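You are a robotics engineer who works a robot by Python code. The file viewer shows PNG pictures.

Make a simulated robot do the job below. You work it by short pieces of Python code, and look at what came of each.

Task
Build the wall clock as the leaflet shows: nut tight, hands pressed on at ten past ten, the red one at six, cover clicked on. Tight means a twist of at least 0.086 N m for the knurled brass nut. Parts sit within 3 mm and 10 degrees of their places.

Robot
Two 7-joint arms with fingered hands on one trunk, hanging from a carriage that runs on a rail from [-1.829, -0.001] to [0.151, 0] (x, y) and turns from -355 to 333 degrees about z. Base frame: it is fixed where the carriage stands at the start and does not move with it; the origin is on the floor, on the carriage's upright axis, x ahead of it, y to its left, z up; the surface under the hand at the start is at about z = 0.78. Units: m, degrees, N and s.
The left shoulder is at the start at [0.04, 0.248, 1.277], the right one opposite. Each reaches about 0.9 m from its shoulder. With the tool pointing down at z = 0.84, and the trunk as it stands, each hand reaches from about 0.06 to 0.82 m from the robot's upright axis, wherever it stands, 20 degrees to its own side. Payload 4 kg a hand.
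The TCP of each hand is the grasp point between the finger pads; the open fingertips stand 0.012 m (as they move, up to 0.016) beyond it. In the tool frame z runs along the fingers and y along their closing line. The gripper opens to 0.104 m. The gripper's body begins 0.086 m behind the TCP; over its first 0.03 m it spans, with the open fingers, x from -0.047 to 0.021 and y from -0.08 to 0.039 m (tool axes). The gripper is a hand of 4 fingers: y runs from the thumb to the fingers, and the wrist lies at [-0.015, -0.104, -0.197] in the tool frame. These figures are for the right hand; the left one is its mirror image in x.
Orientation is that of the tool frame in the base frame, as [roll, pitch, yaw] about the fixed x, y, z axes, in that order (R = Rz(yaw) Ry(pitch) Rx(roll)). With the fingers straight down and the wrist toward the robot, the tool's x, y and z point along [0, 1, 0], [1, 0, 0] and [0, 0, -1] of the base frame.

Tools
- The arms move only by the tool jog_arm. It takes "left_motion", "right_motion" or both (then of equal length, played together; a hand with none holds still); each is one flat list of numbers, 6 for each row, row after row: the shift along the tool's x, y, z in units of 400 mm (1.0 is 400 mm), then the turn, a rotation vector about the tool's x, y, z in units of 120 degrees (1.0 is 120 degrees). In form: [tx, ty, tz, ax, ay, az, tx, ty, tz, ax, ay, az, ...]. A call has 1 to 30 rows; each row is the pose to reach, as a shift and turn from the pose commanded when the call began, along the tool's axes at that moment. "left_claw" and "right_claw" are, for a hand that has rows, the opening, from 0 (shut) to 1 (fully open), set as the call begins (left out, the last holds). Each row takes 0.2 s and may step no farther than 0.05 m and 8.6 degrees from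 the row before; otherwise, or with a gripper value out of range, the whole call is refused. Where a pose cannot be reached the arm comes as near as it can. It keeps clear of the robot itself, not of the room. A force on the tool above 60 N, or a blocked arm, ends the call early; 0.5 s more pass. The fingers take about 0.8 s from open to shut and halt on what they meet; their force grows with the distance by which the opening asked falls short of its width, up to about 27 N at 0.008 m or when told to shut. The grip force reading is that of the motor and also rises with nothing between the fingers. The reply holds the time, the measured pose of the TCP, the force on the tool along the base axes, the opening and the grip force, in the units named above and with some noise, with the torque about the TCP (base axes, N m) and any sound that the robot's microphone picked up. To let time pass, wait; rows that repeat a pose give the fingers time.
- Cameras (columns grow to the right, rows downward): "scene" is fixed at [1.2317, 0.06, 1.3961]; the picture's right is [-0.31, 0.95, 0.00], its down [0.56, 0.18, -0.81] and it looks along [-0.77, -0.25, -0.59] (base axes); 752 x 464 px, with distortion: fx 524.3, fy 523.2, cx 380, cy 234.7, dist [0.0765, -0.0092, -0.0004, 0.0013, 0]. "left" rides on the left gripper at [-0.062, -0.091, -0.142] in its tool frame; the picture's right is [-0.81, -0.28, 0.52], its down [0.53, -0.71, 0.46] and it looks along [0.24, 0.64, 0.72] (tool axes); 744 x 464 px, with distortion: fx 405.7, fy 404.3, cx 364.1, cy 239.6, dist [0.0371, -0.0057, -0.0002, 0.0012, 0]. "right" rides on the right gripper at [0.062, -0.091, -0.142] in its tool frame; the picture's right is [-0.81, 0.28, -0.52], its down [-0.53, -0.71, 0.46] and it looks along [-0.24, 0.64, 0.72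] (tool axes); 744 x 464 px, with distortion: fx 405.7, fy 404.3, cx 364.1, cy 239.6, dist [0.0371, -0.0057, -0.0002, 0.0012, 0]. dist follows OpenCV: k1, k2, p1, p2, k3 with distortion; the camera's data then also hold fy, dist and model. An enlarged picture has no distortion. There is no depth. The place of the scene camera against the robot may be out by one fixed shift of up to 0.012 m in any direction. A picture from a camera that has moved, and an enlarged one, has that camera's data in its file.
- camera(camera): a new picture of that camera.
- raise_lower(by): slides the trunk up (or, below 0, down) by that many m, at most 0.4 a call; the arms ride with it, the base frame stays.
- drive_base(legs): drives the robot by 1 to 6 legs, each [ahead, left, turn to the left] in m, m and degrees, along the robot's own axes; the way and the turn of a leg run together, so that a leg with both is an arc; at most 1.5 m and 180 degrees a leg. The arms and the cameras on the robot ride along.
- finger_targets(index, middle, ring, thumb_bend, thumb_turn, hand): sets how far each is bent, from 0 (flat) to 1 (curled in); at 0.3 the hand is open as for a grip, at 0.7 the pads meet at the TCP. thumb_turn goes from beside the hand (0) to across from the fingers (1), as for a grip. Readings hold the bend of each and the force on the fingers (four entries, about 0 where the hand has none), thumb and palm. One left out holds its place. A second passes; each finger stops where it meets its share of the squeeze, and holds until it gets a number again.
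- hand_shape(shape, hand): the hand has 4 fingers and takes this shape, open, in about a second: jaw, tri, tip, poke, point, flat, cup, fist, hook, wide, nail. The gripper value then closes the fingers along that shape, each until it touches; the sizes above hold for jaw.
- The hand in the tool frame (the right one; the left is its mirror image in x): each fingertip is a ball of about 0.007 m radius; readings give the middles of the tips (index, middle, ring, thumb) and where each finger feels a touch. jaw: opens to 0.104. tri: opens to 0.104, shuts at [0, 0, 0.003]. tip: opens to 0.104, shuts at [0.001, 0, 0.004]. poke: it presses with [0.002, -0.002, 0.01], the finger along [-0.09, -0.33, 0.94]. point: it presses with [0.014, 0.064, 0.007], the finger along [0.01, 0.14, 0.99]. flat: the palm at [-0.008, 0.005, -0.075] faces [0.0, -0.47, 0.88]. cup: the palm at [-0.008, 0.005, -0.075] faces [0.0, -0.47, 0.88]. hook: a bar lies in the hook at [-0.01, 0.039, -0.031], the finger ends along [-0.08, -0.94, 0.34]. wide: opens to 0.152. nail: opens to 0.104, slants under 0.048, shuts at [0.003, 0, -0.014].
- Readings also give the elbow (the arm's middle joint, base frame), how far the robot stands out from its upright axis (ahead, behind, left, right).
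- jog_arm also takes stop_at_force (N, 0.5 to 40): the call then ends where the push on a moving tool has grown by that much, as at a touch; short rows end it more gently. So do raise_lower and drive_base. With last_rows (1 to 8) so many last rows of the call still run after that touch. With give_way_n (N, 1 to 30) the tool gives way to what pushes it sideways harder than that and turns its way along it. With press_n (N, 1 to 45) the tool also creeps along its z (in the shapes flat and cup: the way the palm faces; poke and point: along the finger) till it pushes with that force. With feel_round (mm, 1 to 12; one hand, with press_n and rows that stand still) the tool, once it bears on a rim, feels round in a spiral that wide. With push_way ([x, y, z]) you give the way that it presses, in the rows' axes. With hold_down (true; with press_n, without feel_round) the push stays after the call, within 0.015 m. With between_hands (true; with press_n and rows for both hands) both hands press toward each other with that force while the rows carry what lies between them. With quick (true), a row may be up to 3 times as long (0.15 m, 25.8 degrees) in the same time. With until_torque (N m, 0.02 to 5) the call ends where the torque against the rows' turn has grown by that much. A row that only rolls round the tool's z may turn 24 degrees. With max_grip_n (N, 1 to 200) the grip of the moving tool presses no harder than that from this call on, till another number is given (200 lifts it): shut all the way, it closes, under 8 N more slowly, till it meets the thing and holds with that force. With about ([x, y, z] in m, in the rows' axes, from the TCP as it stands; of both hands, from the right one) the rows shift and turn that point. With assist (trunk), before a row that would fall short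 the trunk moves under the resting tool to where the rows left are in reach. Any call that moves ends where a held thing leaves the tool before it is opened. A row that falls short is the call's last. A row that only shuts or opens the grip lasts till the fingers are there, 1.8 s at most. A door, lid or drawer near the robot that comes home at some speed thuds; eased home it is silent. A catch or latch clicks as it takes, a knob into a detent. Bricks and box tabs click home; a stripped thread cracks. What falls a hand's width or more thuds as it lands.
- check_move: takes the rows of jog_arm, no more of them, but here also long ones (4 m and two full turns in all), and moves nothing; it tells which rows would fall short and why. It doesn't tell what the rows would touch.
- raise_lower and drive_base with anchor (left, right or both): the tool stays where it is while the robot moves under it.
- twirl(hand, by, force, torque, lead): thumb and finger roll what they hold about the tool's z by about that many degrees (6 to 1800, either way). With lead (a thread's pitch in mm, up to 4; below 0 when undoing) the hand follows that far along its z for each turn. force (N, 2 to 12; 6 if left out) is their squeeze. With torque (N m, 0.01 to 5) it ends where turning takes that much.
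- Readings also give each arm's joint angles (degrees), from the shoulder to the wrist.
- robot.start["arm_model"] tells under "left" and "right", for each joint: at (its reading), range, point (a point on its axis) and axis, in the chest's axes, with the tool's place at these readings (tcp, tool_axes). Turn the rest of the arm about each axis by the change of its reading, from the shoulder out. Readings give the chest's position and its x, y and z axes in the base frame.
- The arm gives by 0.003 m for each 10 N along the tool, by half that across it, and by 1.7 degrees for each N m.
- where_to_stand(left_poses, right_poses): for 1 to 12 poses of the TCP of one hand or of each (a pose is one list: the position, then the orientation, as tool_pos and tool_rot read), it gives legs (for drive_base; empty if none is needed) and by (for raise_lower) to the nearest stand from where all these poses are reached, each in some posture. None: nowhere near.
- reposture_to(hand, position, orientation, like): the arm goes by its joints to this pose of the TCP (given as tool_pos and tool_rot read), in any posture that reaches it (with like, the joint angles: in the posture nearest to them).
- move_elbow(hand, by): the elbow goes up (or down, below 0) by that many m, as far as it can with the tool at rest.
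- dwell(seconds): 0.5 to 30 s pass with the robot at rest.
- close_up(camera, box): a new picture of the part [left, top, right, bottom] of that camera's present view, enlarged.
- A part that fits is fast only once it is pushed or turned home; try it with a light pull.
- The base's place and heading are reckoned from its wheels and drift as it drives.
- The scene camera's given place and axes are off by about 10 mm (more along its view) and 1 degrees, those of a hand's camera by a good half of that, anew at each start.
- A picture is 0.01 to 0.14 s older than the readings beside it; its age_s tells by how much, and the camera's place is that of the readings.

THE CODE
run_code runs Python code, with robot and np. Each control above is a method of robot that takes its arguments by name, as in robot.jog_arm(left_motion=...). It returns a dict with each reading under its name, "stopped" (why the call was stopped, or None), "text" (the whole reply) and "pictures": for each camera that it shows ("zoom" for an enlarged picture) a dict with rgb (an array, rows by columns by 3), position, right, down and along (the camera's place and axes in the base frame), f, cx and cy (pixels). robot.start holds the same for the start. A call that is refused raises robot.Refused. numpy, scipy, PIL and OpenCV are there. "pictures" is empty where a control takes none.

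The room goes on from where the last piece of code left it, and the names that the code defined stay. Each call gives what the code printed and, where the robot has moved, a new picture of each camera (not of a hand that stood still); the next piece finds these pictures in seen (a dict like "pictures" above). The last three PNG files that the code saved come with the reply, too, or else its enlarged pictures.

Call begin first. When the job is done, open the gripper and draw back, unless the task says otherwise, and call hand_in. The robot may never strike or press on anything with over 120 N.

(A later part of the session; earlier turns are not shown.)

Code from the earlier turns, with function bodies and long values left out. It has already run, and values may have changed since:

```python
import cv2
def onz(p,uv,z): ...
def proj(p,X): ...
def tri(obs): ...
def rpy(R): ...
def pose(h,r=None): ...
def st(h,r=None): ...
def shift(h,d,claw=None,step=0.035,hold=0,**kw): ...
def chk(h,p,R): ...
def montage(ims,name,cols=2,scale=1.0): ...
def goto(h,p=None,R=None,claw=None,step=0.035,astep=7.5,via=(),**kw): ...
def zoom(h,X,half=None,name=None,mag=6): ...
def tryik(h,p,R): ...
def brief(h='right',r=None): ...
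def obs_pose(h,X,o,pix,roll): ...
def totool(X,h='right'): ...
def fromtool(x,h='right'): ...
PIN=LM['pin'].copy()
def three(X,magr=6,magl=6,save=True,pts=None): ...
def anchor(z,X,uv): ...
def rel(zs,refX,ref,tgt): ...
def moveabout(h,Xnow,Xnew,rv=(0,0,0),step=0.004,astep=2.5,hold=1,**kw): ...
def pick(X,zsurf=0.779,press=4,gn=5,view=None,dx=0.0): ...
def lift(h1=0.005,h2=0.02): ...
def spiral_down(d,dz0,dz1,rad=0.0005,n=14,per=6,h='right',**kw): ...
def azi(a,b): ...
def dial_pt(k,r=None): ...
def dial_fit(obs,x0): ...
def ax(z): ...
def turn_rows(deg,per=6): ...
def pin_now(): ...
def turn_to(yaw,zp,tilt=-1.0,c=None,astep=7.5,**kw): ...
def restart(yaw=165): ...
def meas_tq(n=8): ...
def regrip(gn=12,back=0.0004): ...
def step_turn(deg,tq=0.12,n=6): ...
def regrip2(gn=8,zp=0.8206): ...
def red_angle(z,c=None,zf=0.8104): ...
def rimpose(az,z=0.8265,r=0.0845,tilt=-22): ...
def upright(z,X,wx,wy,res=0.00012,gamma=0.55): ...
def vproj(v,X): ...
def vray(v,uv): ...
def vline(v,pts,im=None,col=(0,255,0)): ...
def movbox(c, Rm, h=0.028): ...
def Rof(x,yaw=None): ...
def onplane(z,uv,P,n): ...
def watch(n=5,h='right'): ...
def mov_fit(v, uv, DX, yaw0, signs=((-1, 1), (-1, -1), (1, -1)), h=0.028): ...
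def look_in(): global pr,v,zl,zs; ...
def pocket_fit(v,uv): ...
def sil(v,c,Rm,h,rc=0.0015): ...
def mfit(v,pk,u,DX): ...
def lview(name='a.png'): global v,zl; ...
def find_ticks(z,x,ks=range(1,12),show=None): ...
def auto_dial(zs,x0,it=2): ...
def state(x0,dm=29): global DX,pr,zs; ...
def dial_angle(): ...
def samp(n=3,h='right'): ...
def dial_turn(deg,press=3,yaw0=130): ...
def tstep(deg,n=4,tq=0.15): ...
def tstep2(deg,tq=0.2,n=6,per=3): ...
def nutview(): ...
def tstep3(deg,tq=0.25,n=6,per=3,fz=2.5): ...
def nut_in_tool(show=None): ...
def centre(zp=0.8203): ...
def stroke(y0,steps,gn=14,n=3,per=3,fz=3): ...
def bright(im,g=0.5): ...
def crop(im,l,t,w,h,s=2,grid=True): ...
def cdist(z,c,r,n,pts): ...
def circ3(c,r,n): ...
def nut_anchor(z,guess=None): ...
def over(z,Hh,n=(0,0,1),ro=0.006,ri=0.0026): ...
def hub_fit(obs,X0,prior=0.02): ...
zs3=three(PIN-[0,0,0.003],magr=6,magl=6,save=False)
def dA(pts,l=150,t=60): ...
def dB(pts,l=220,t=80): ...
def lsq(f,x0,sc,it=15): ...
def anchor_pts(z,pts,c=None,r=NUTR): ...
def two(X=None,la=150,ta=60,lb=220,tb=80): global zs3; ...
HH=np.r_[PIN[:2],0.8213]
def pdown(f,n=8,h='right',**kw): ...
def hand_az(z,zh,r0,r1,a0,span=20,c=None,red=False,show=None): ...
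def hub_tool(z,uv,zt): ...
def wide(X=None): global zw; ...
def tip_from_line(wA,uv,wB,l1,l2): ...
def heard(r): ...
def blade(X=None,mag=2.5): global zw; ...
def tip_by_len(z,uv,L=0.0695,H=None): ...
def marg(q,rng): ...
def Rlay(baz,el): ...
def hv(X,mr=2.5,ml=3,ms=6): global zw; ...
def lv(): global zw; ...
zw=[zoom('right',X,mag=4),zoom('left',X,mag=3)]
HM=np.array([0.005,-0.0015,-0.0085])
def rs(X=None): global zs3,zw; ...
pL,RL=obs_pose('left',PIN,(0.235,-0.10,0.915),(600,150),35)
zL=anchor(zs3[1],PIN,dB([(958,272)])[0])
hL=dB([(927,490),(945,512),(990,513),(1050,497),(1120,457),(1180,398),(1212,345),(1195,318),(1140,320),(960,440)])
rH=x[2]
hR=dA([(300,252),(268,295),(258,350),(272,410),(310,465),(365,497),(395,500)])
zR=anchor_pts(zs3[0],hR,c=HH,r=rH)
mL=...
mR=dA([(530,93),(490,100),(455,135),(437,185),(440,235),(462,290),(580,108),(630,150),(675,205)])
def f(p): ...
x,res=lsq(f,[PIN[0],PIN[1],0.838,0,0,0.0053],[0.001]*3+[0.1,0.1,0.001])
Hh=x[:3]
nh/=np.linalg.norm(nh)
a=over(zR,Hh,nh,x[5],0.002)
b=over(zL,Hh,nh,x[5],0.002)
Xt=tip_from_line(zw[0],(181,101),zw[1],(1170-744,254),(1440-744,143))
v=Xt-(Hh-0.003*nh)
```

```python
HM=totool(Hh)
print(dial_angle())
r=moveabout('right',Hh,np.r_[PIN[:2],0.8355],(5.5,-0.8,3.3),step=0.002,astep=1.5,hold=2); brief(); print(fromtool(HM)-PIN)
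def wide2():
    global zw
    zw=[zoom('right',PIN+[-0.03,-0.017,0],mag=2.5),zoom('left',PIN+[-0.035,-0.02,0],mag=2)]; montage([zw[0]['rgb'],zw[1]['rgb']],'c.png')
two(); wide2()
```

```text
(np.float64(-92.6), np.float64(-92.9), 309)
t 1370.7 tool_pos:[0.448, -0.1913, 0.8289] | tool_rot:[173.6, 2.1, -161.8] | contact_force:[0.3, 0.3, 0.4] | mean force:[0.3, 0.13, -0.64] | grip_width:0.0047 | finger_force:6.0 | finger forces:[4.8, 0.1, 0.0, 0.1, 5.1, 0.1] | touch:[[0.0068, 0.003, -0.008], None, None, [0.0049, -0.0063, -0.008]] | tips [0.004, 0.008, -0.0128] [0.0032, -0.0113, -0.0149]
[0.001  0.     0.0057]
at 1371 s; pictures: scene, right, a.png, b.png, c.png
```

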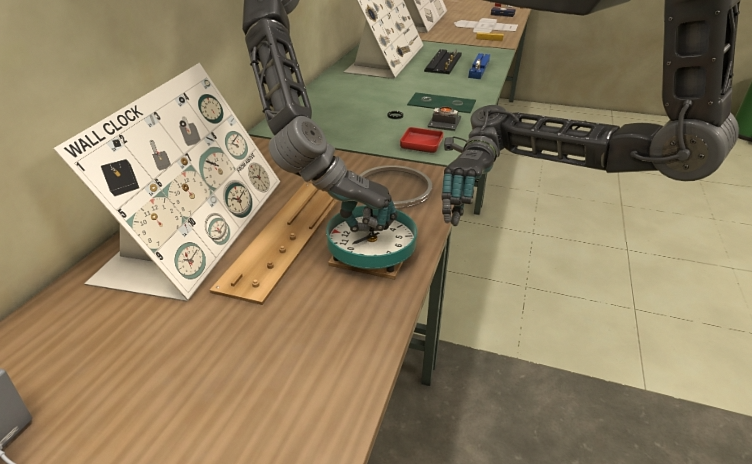

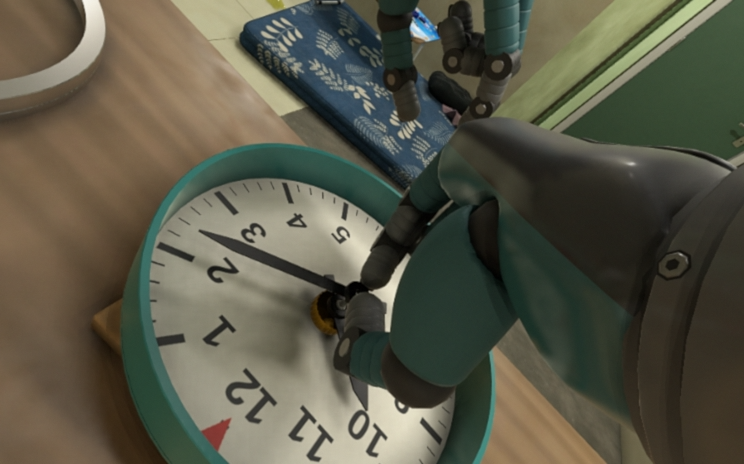

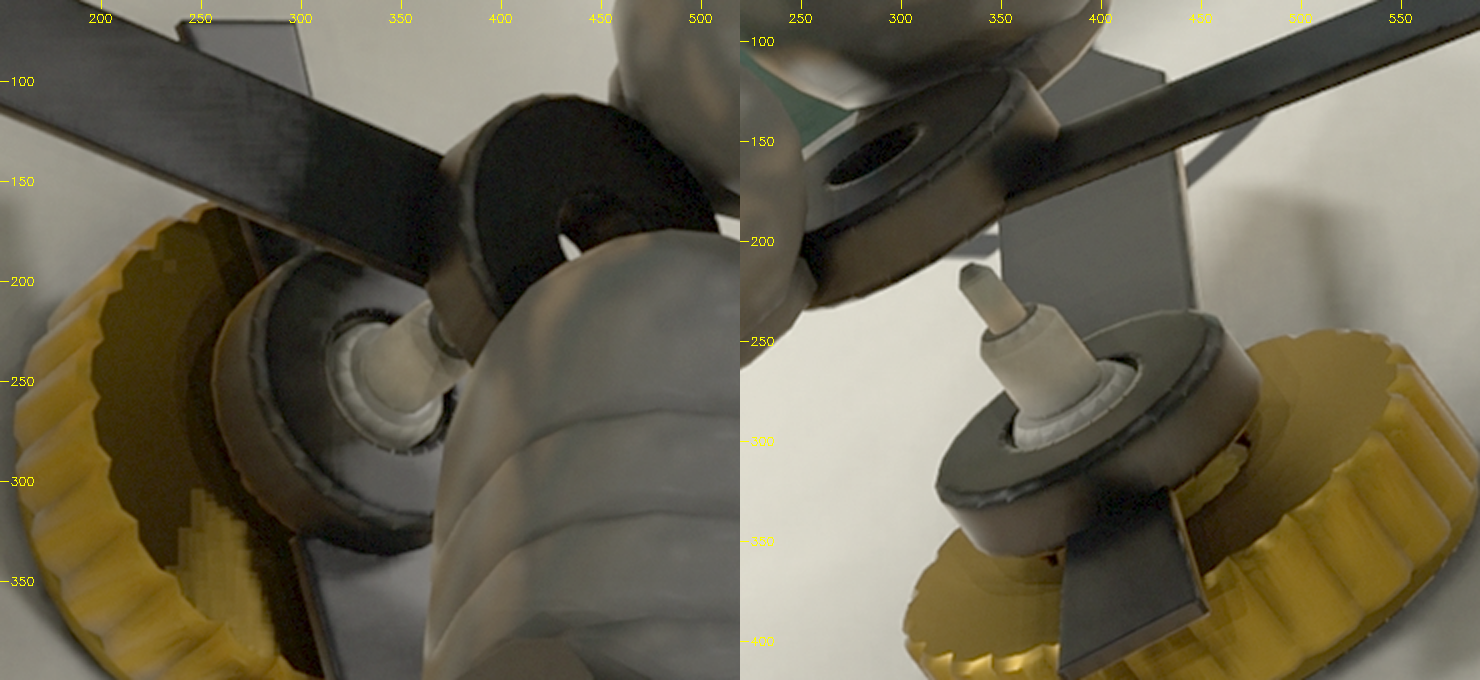

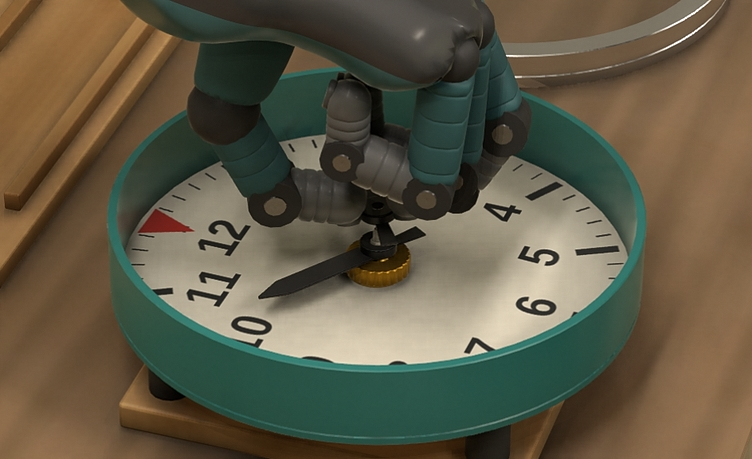

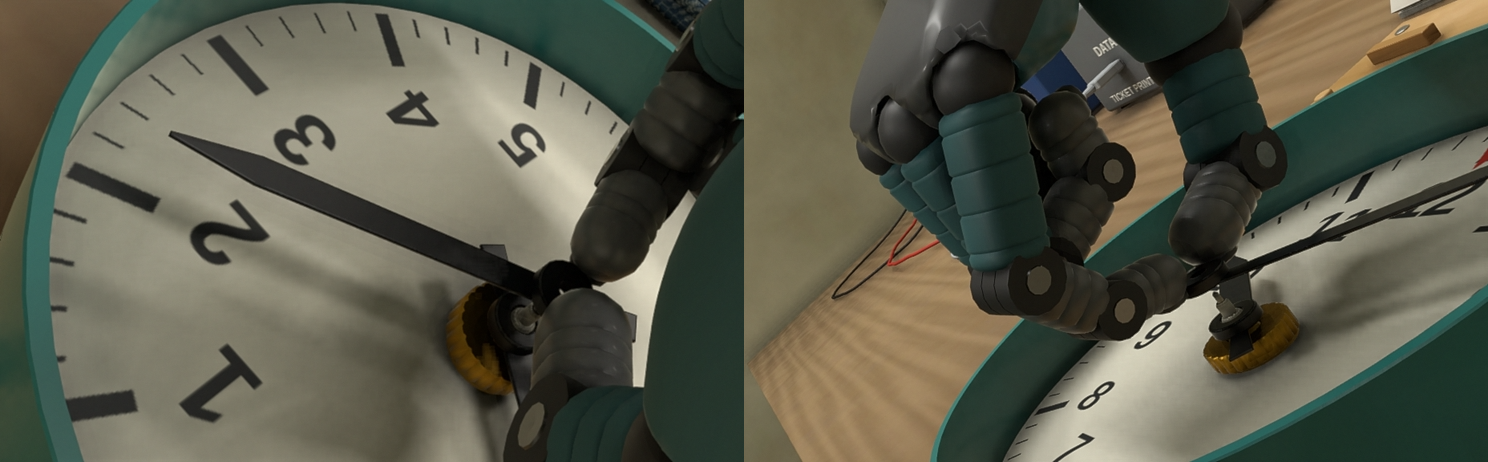

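```python
zL=anchor(zs3[1],PIN,dB([(971,268)])[0])
zR=anchor(zs3[0],HH,dA([(393,381)])[0])
Hh,res=tri([(zL,dB([(876,155)])[0]),(zR,dA([(603,238)])[0])]); print(Hh-PIN,res,totool(Hh))
a=over(zR,Hh,(0,0,1),0.0055,0.0019); b=over(zL,Hh,(0,0,1),0.0055,0.0019)
montage([crop(a,190,60,370,340),crop(b,200,80,370,340)],'a.png')
Xt=tip_from_line(zw[0],(171,134),zw[1],(1230-744,270),(1470-744,175)); print(Xt,np.linalg.norm(Xt-Hh)); v=Xt-(Hh-[0,0,0.003]); print('az',np.degrees(np.arctan2(v[1],v[0])),'el',np.degrees(np.arcsin(v[2]/np.linalg.norm(v))))
```

```text
[ 0.0006 -0.0002  0.0062] [0.0001460720058709783, 0.00014607200587111647] [ 0.0059 -0.0013 -0.0069]
[ 0.3819 -0.2296  0.8327] 0.07005825317045271
az -150.53672620245757 el 0.28024493590429883
at 1371 s; pictures: a.png
```

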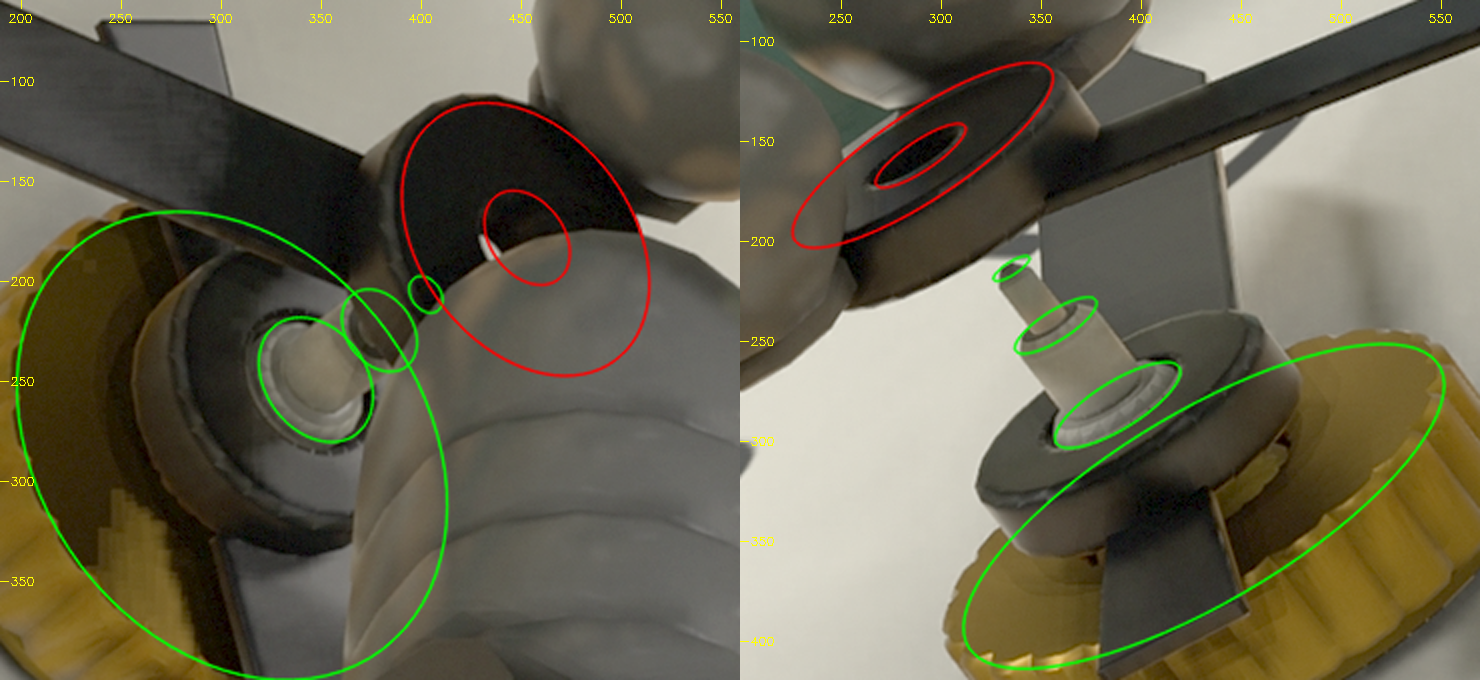

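```python
HM=totool(Hh)
r=moveabout('right',Hh,np.r_[PIN[:2],0.8305],(0,0,-0.7),step=0.001,hold=2,stop_at_force=2); brief(); print(fromtool(HM)-PIN,heard(r))
two()
```

```text
t 1372.3 tool_pos:[0.4473, -0.1909, 0.8255] | tool_rot:[173.6, 2.0, -162.3] | contact_force:[0.2, -0.4, 0.3] | mean force:[-0.2, -0.53, -0.33] | grip_width:0.0047 | finger_force:6.2 | finger forces:[4.8, 0.0, 0.0, 0.0, 5.2, 0.0] | touch:[[0.0062, 0.0048, -0.0078], None, None, [0.0043, -0.0074, -0.0079]] | tips [0.004, 0.008, -0.0128] [0.0032, -0.0113, -0.0149]
[-0.0001  0.0003  0.0028] []
at 1372 s; pictures: scene, right, a.png, b.png
```

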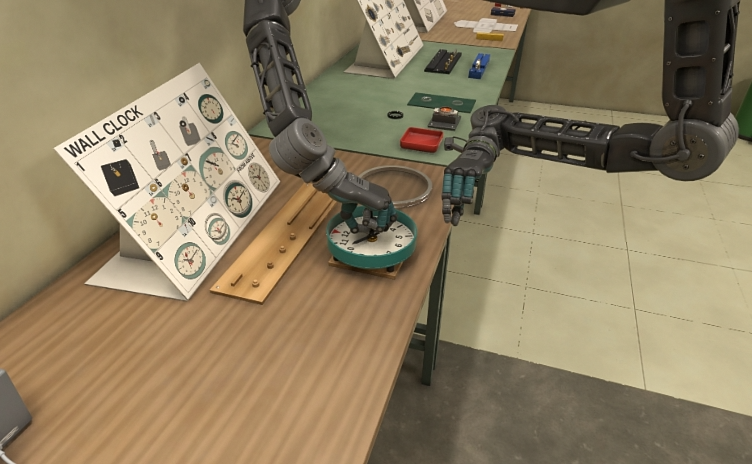

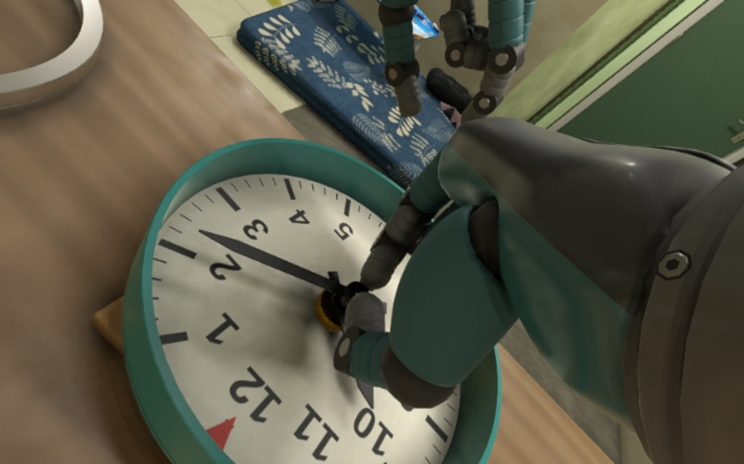

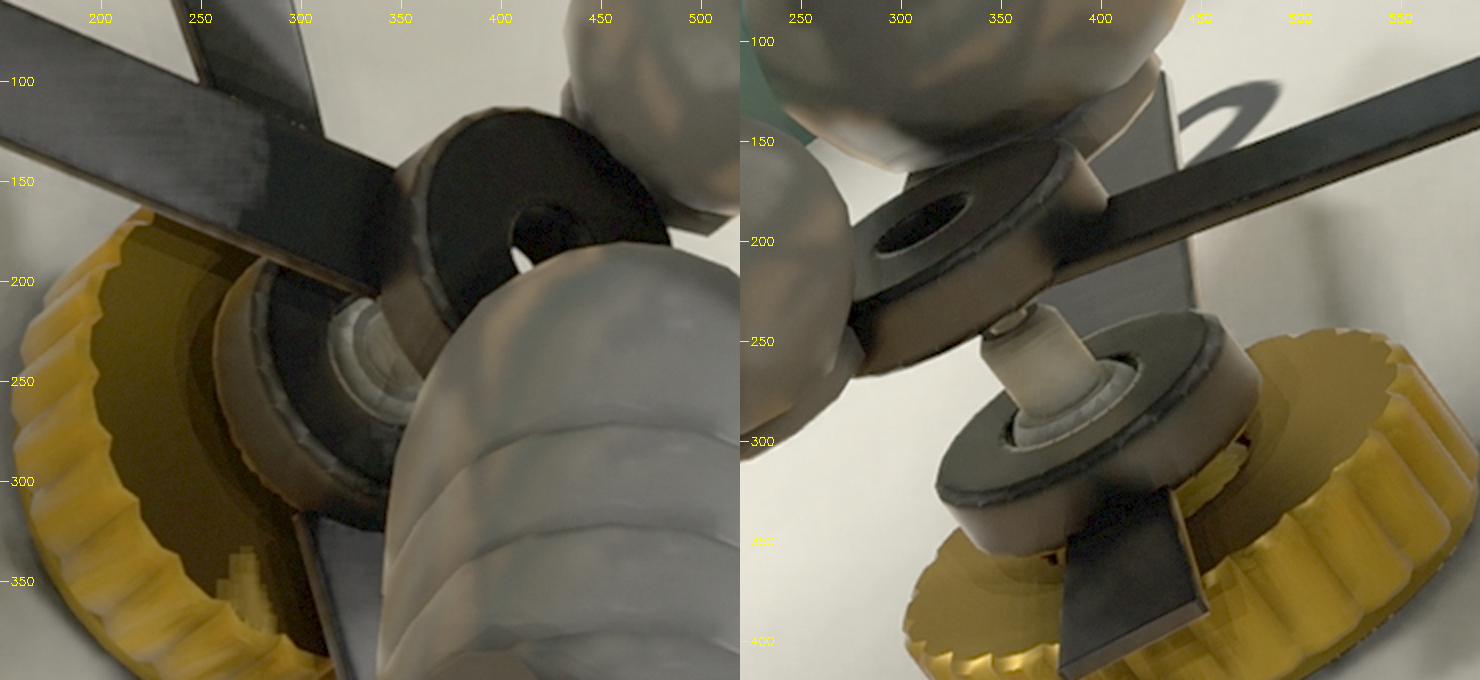

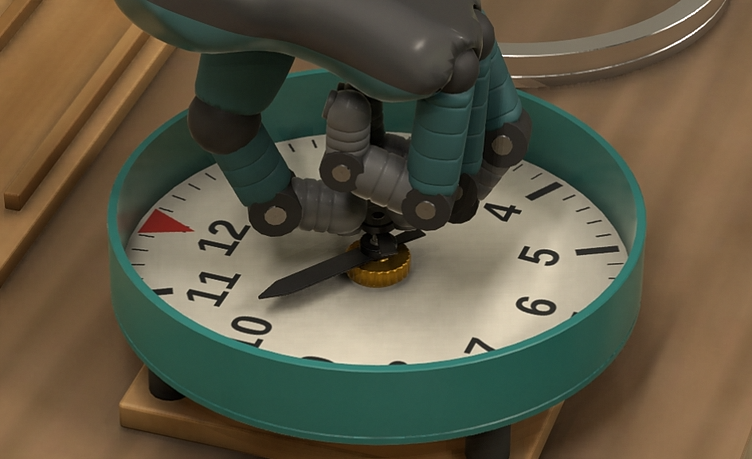

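```python
Hh,res=tri([(anchor(zs3[1],PIN,dB([(971,268)])[0]),dB([(924,224)])[0]),(anchor(zs3[0],HH,dA([(392,358)])[0]),dA([(553,252)])[0])]); print(Hh-PIN,res)
r=pdown(2.5,n=10); brief(); print(fromtool(HM)-PIN,heard(r))
two(); wide2()
```

```text
[0.0006 0.     0.0025] [0.00012183176590891793, 0.00012183176590892539]
t 1374.5 tool_pos:[0.4459, -0.192, 0.8193] | tool_rot:[173.6, 2.0, -162.3] | contact_force:[-0.6, 0.0, 2.8] | mean force:[-0.43, 0.13, 1.08] | grip_width:0.0047 | finger_force:5.9 | finger forces:[6.2, 0.0, 0.0, 0.0, 5.9, 0.0] | touch:[[0.0051, 0.0047, -0.007], None, None, [0.0038, -0.0063, -0.0076]] | tips [0.004, 0.0081, -0.0135] [0.0032, -0.0113, -0.0149]
[-0.0015 -0.0008 -0.0034] []
at 1375 s; pictures: scene, right, a.png, b.png, c.png
```

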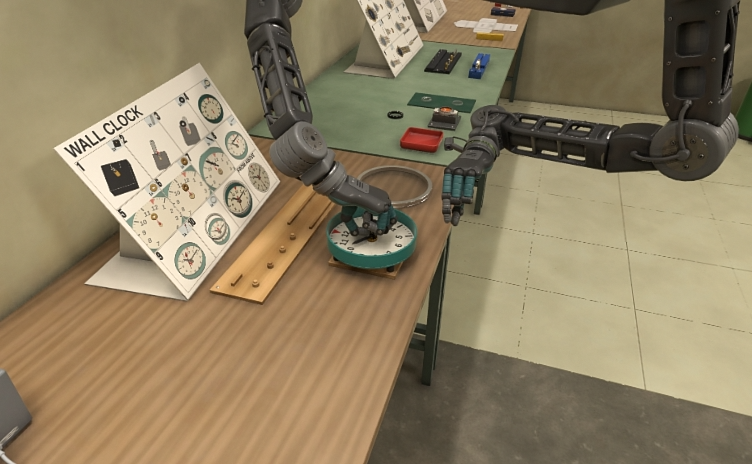

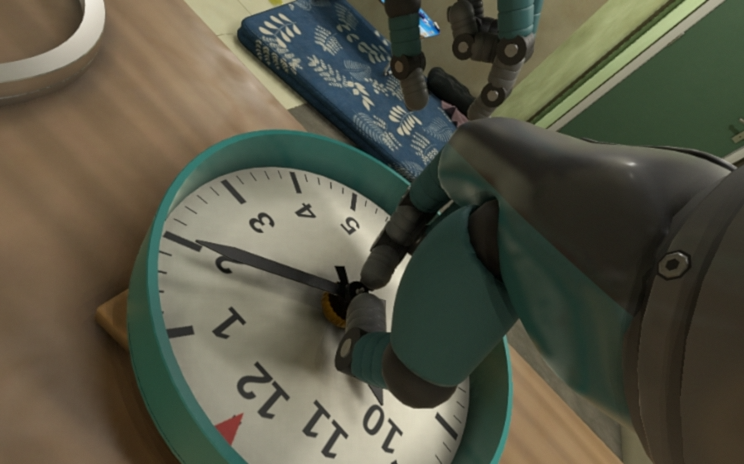

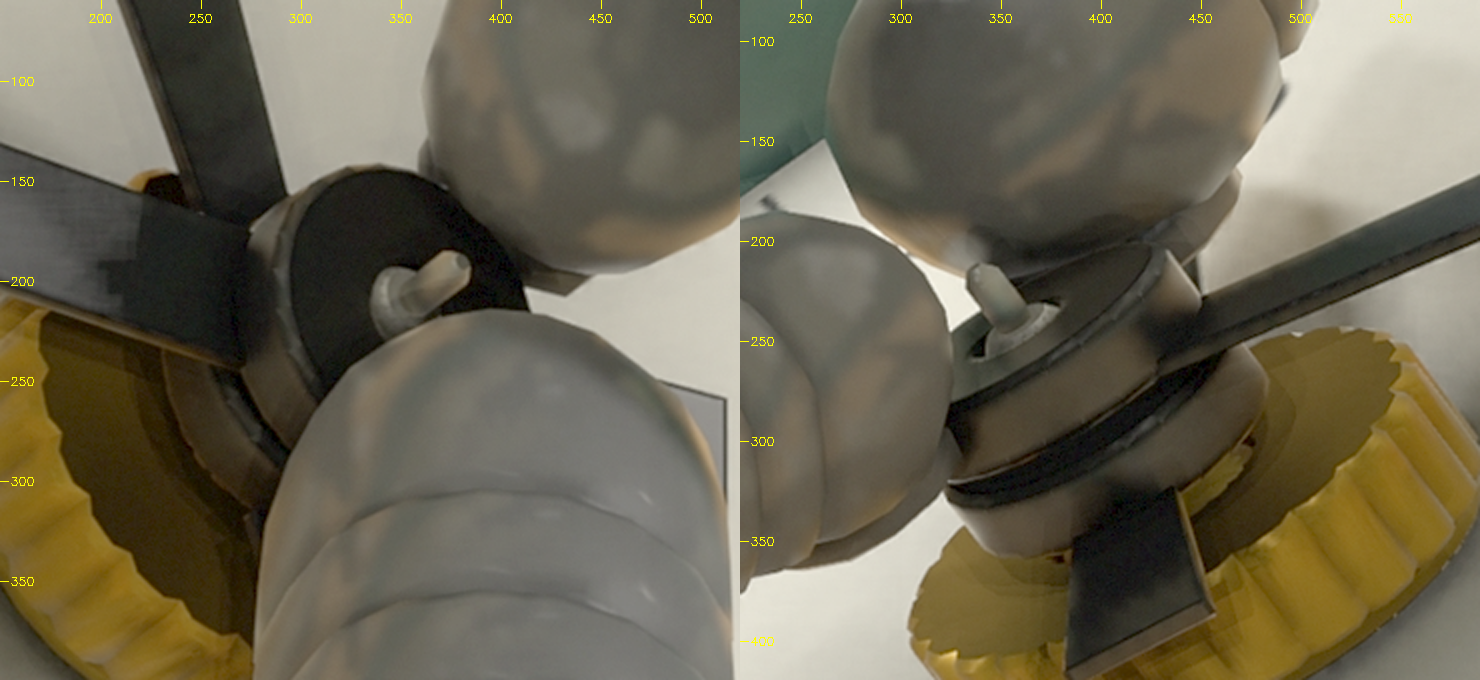

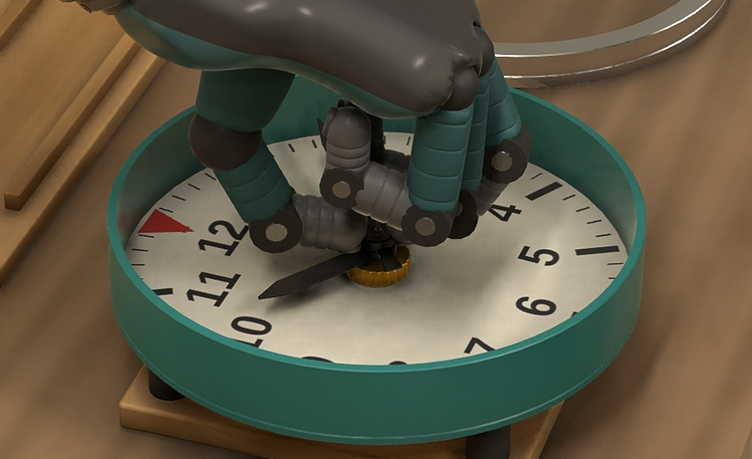

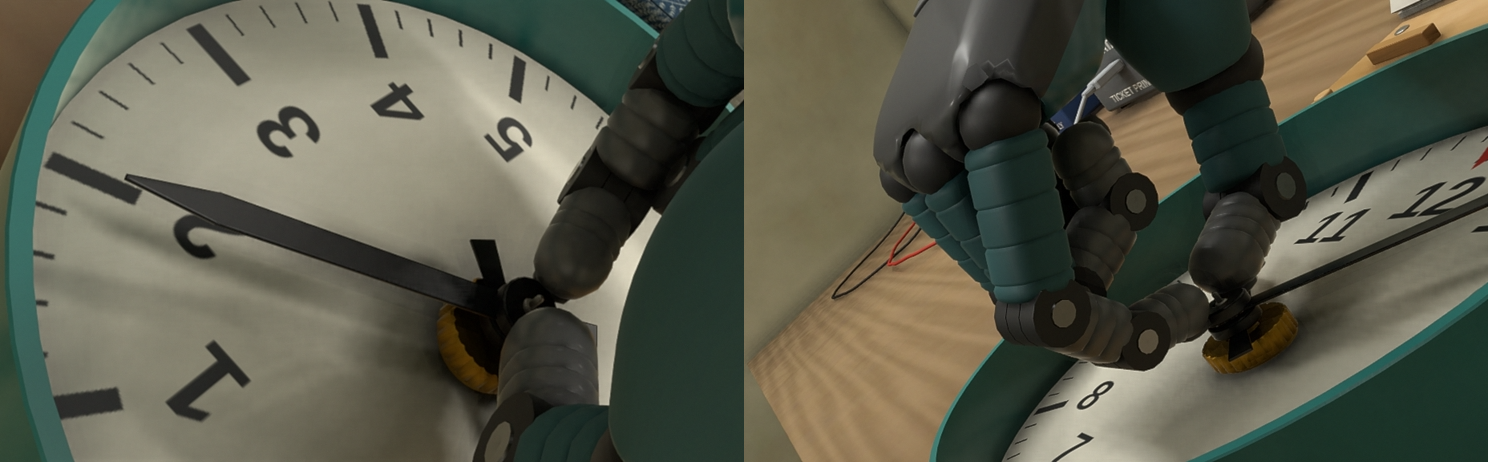

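```python
def blade_az(tipR,l1,l2,pinR,pinL,zb=0.8228):
    a=anchor(zw[0],PIN,pinR); b=anchor(zw[1],PIN,pinL)
    Xt=tip_from_line(a,tipR,b,l1,l2); v=Xt-np.r_[PIN[:2],zb]
    print('tip',Xt,'len',np.linalg.norm(v),'az',np.degrees(np.arctan2(v[1],v[0])),'el',np.degrees(np.arcsin(v[2]/np.linalg.norm(v))))
    X2=onz(a,tipR,zb); v=X2-PIN; print('flat: len',np.linalg.norm(v[:2]),'az',np.degrees(np.arctan2(v[1],v[0])))
blade_az((127,178),(1258-744,297),(1480-744,202),(539,298),(1216-744,293))
print(hand_az(anchor(zw[0],PIN,(539,298)),0.8104,0.066,0.076,-152,span=4))
```

```text
tip [ 0.3849 -0.2353  0.8253] len 0.07012052075319729 az -144.9134804127522 el 2.0591043434059078
flat: len 0.06973309924749321 az -146.3838451735081
[-154.1 -152.5 -152.2 -151.6 -151.6 -151.6 -151.6 -151.6]
at 1375 s; pictures: none, as the robot has not moved
```

```python
C=np.r_[PIN[:2],0.8255]
r=moveabout('right',C,C+[0.0004,0.0002,0.0008],(0,0,-7),step=0.001,astep=1.5,hold=1); brief(); print(heard(r))
two(); wide2()
```

```text
t 1375.9 tool_pos:[0.4482, -0.1915, 0.8208] | tool_rot:[173.6, 2.2, -169.4] | contact_force:[-1.8, -0.3, 2.9] | grip_width:0.0053 | finger_force:6.0 | finger forces:[6.3, 0.1, 0.0, 0.1, 6.7, 0.0] | touch:[[0.0041, 0.0041, -0.0083], None, None, [0.0052, -0.0076, -0.0082]] | tips [0.004, 0.0081, -0.0135] [0.0032, -0.0113, -0.0149]
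[]
at 1376 s; pictures: scene, right, a.png, b.png, c.png
```

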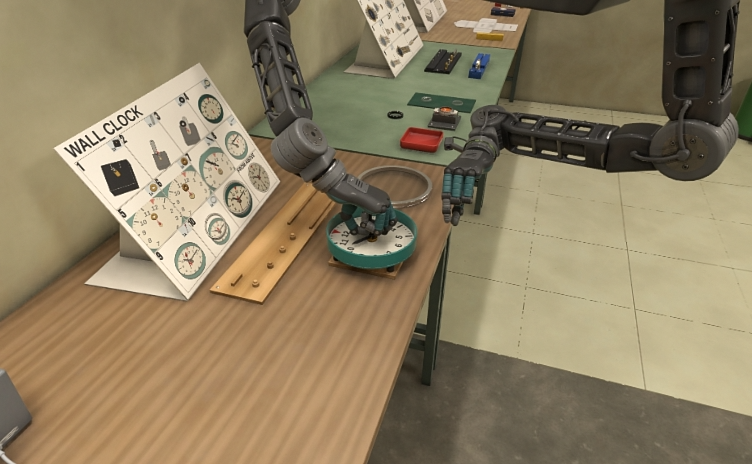

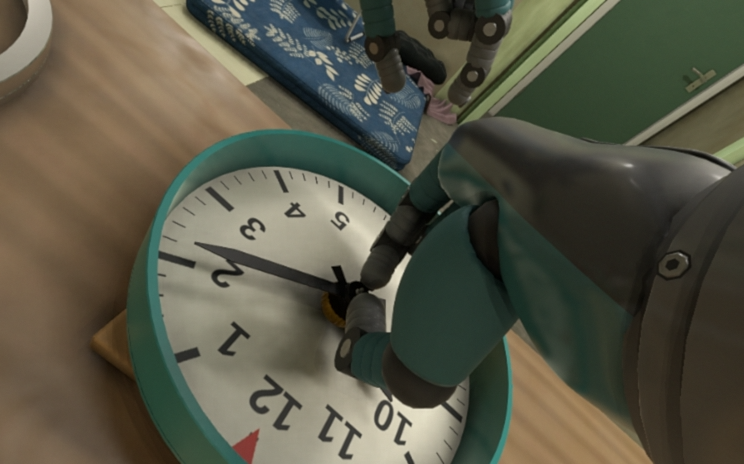

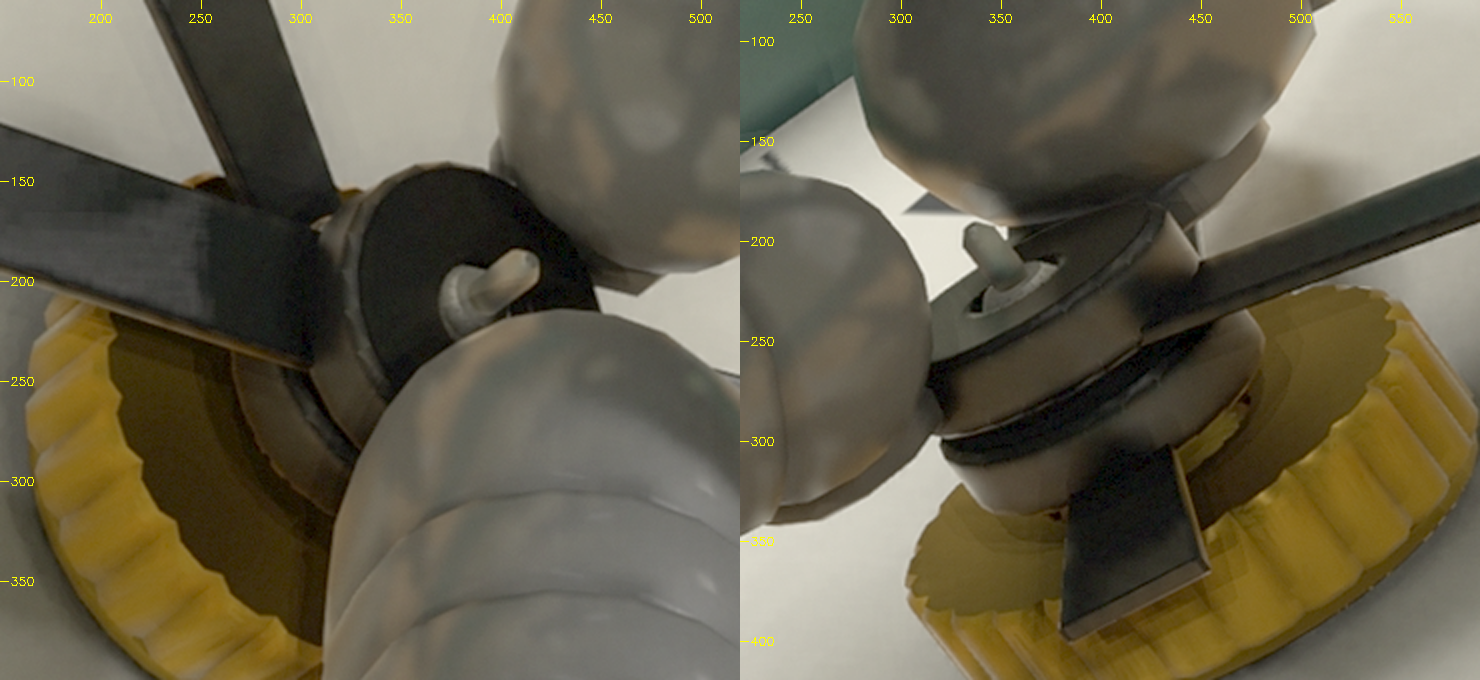

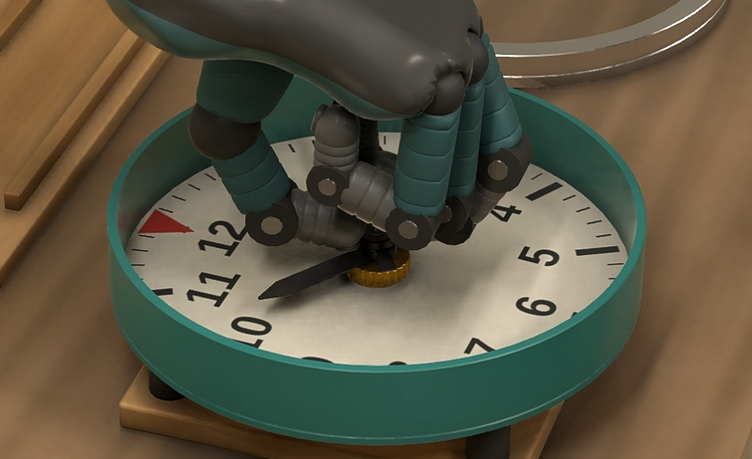

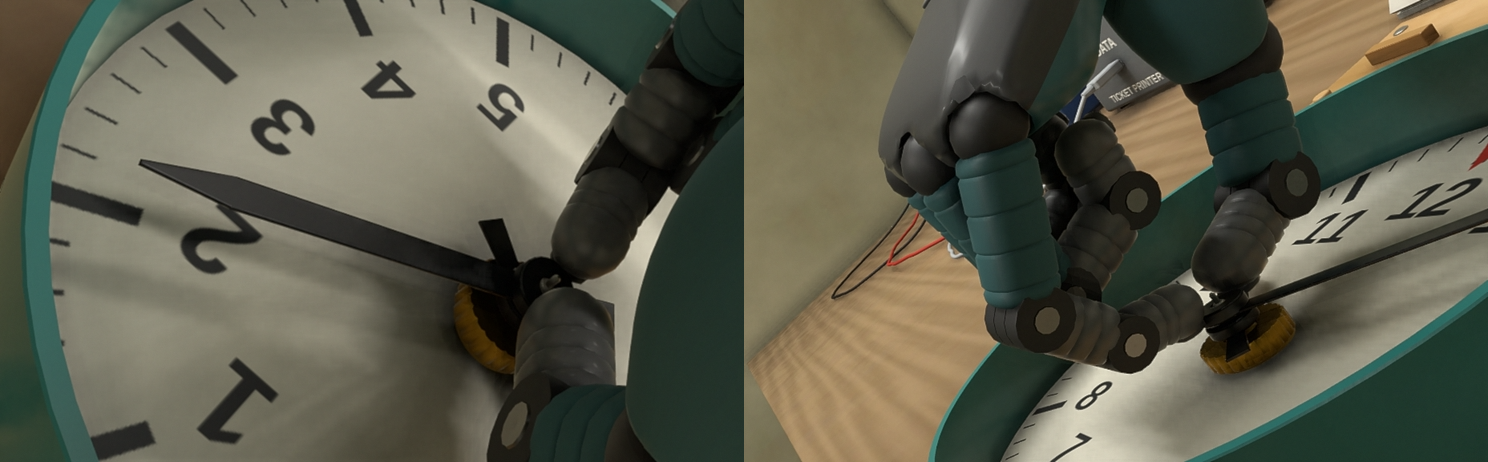

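```python
blade_az((140,162),(1254-744,302),(1480-744,218),(553,279),(1213-744,292))
samp(2)
r=shift('right',(-0.0007,0,0),hold=1); brief()
r=pdown(5,n=10); brief(); print(fromtool(HM)-PIN,heard(r))
two(); wide2()
```

```text
tip [ 0.3806 -0.2279  0.8246] len 0.06991227535457609 az -151.8812937950221 el 1.4892653403199716
flat: len 0.06963356782700028 az -152.9304850122866
   1376.4 [-2.24, -0.59, 3.04] [-0.05, 0.01, -0.02] [6.4, 0.0, 0.1, 0.0, 6.5, 0.0] [[0.005, 0.0031, -0.008], None, None, [0.0053, -0.0076, -0.0082]] [0.4482, -0.1915, 0.8208]
   1376.9 [-2.12, -0.06, 3.06] [0.01, 0.01, 0.02] [6.3, 0.0, 0.0, 0.1, 6.6, 0.0] [[0.0053, 0.004, -0.0079], None, None, [0.0053, -0.0075, -0.0077]] [0.4482, -0.1915, 0.8208]
t 1377.3 tool_pos:[0.4481, -0.1916, 0.8208] | tool_rot:[173.6, 2.3, -169.4] | contact_force:[-2.2, -0.2, 4.0] | grip_width:0.0053 | finger_force:5.1 | finger forces:[6.6, 0.1, 0.0, 0.1, 6.6, 0.0] | touch:[[0.0045, 0.0045, -0.008], None, None, [0.0048, -0.0065, -0.0081]] | tips [0.004, 0.0081, -0.0135] [0.0032, -0.0113, -0.0149]
t 1379.5 tool_pos:[0.4484, -0.1918, 0.8205] | tool_rot:[173.8, 2.4, -169.5] | contact_force:[-1.1, 0.0, 4.2] | mean force:[-1.12, 0.03, 4.62] | grip_width:0.0054 | finger_force:6.7 | finger forces:[6.7, 0.0, 0.1, 0.0, 6.2, 0.1] | touch:[[0.005, 0.0042, -0.0076], None, None, [0.0049, -0.0075, -0.0081]] | tips [0.0039, 0.009, -0.0146] [0.0032, -0.0113, -0.0149]
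[ 0.0005  0.0001 -0.0023] []
at 1380 s; pictures: scene, a.png, b.png, c.png
```

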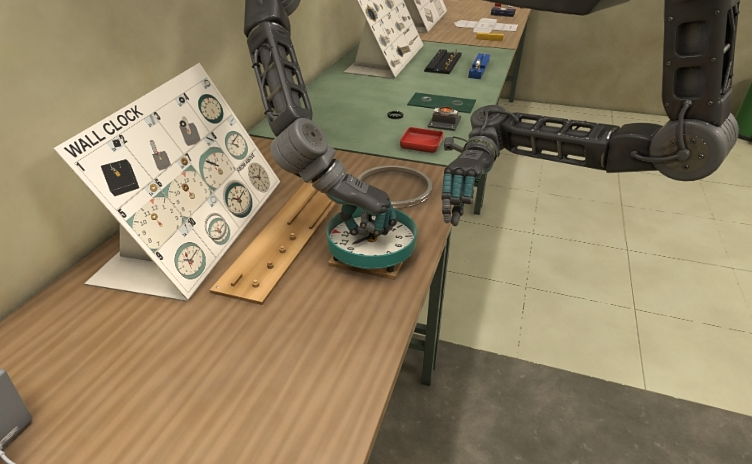

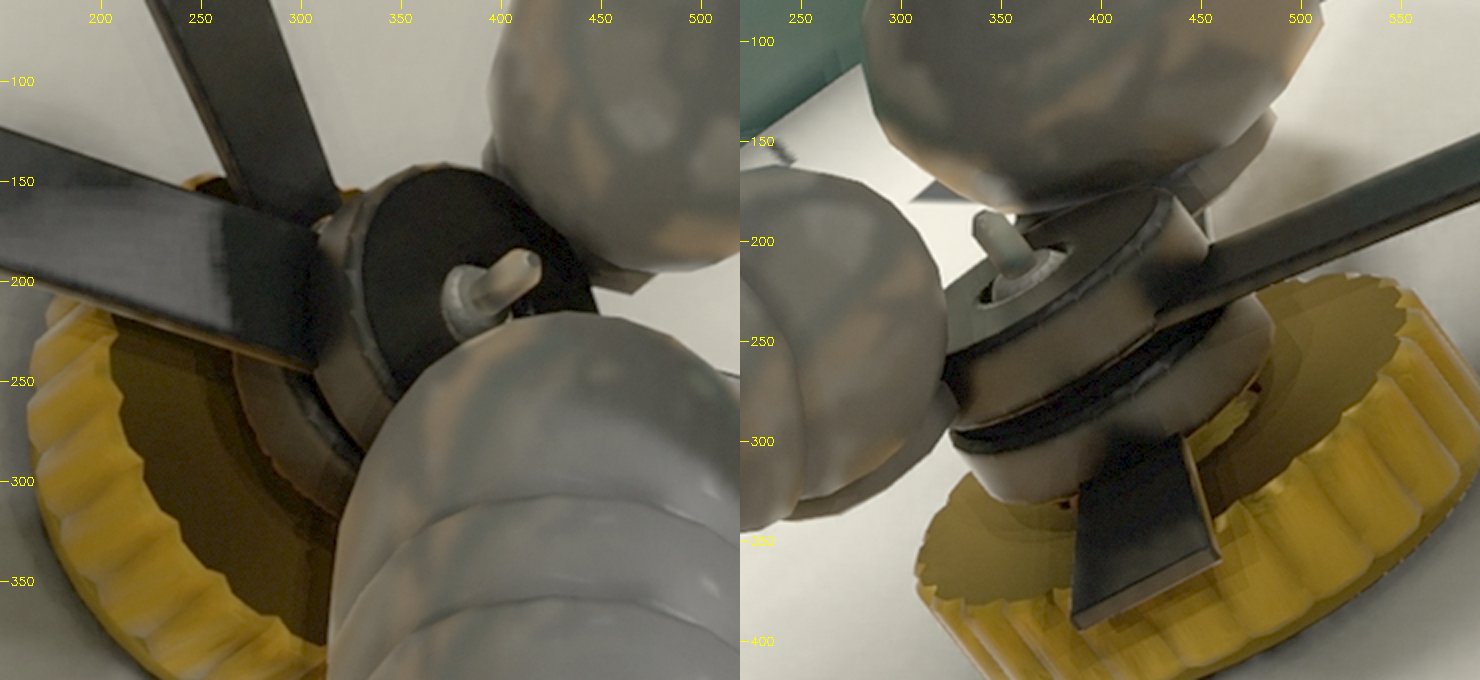

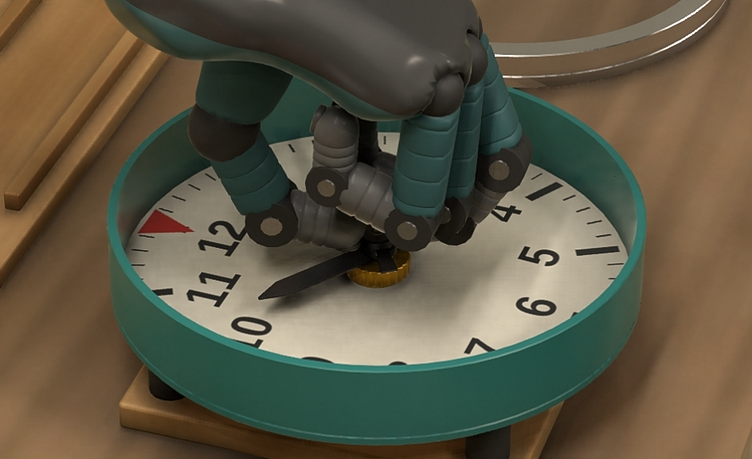

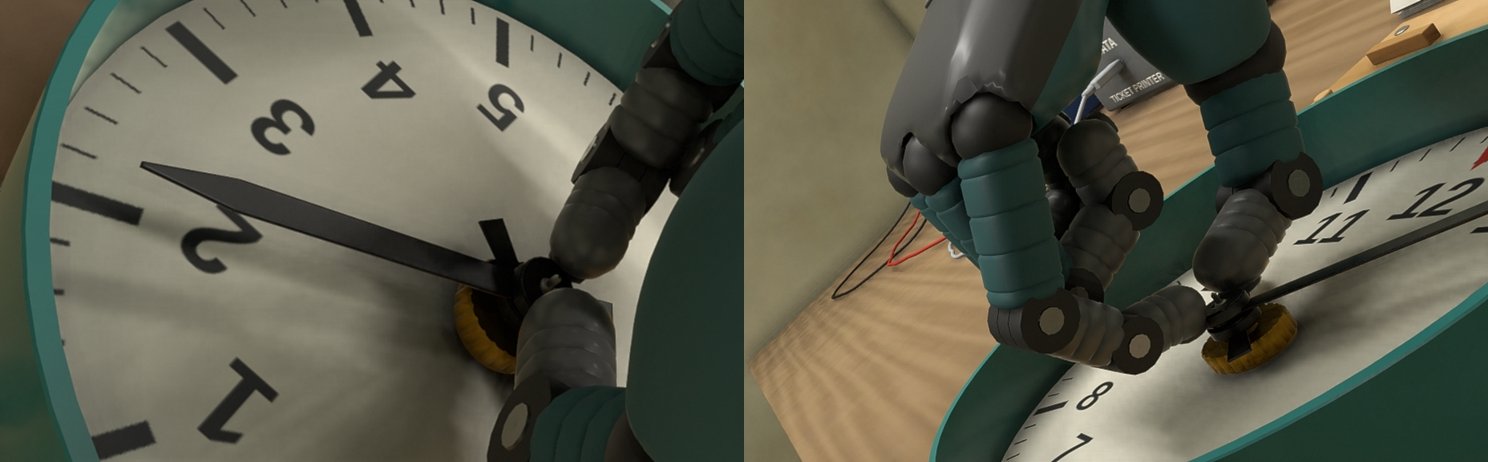

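```python
for f_ in (6.5,8):
    r=pdown(f_,n=8); brief(); print(f_,fromtool(HM)-PIN,heard(r))
    if heard(r): break
two(); wide2()
```

```text
t 1381.3 tool_pos:[0.4487, -0.1916, 0.8189] | tool_rot:[173.8, 2.4, -169.5] | contact_force:[-1.5, -0.9, 5.2] | mean force:[-1.3, -1.21, 5.88] | grip_width:0.0057 | finger_force:5.8 | finger forces:[7.3, 0.1, 0.1, 0.1, 7.6, 0.1] | touch:[[0.0039, 0.004, -0.0084], None, None, [0.0042, -0.0067, -0.0085]] | tips [0.0039, 0.009, -0.0146] [0.0032, -0.0113, -0.0149]
6.5 [ 0.0008  0.0003 -0.0039] []
t 1383.1 tool_pos:[0.4488, -0.1915, 0.8186] | tool_rot:[173.8, 2.4, -169.5] | contact_force:[-0.2, -1.1, 7.7] | mean force:[-1.03, -0.78, 7.67] | grip_width:0.0062 | finger_force:6.2 | finger forces:[8.3, 0.1, 0.0, 0.0, 8.3, 0.0] | touch:[[0.0049, 0.0038, -0.0088], None, None, [0.0047, -0.0071, -0.0077]] | tips [0.0039, 0.009, -0.0146] [0.0032, -0.0113, -0.0149]
8 [ 0.0009  0.0004 -0.0042] []
at 1383 s; pictures: scene, a.png, b.png, c.png
```

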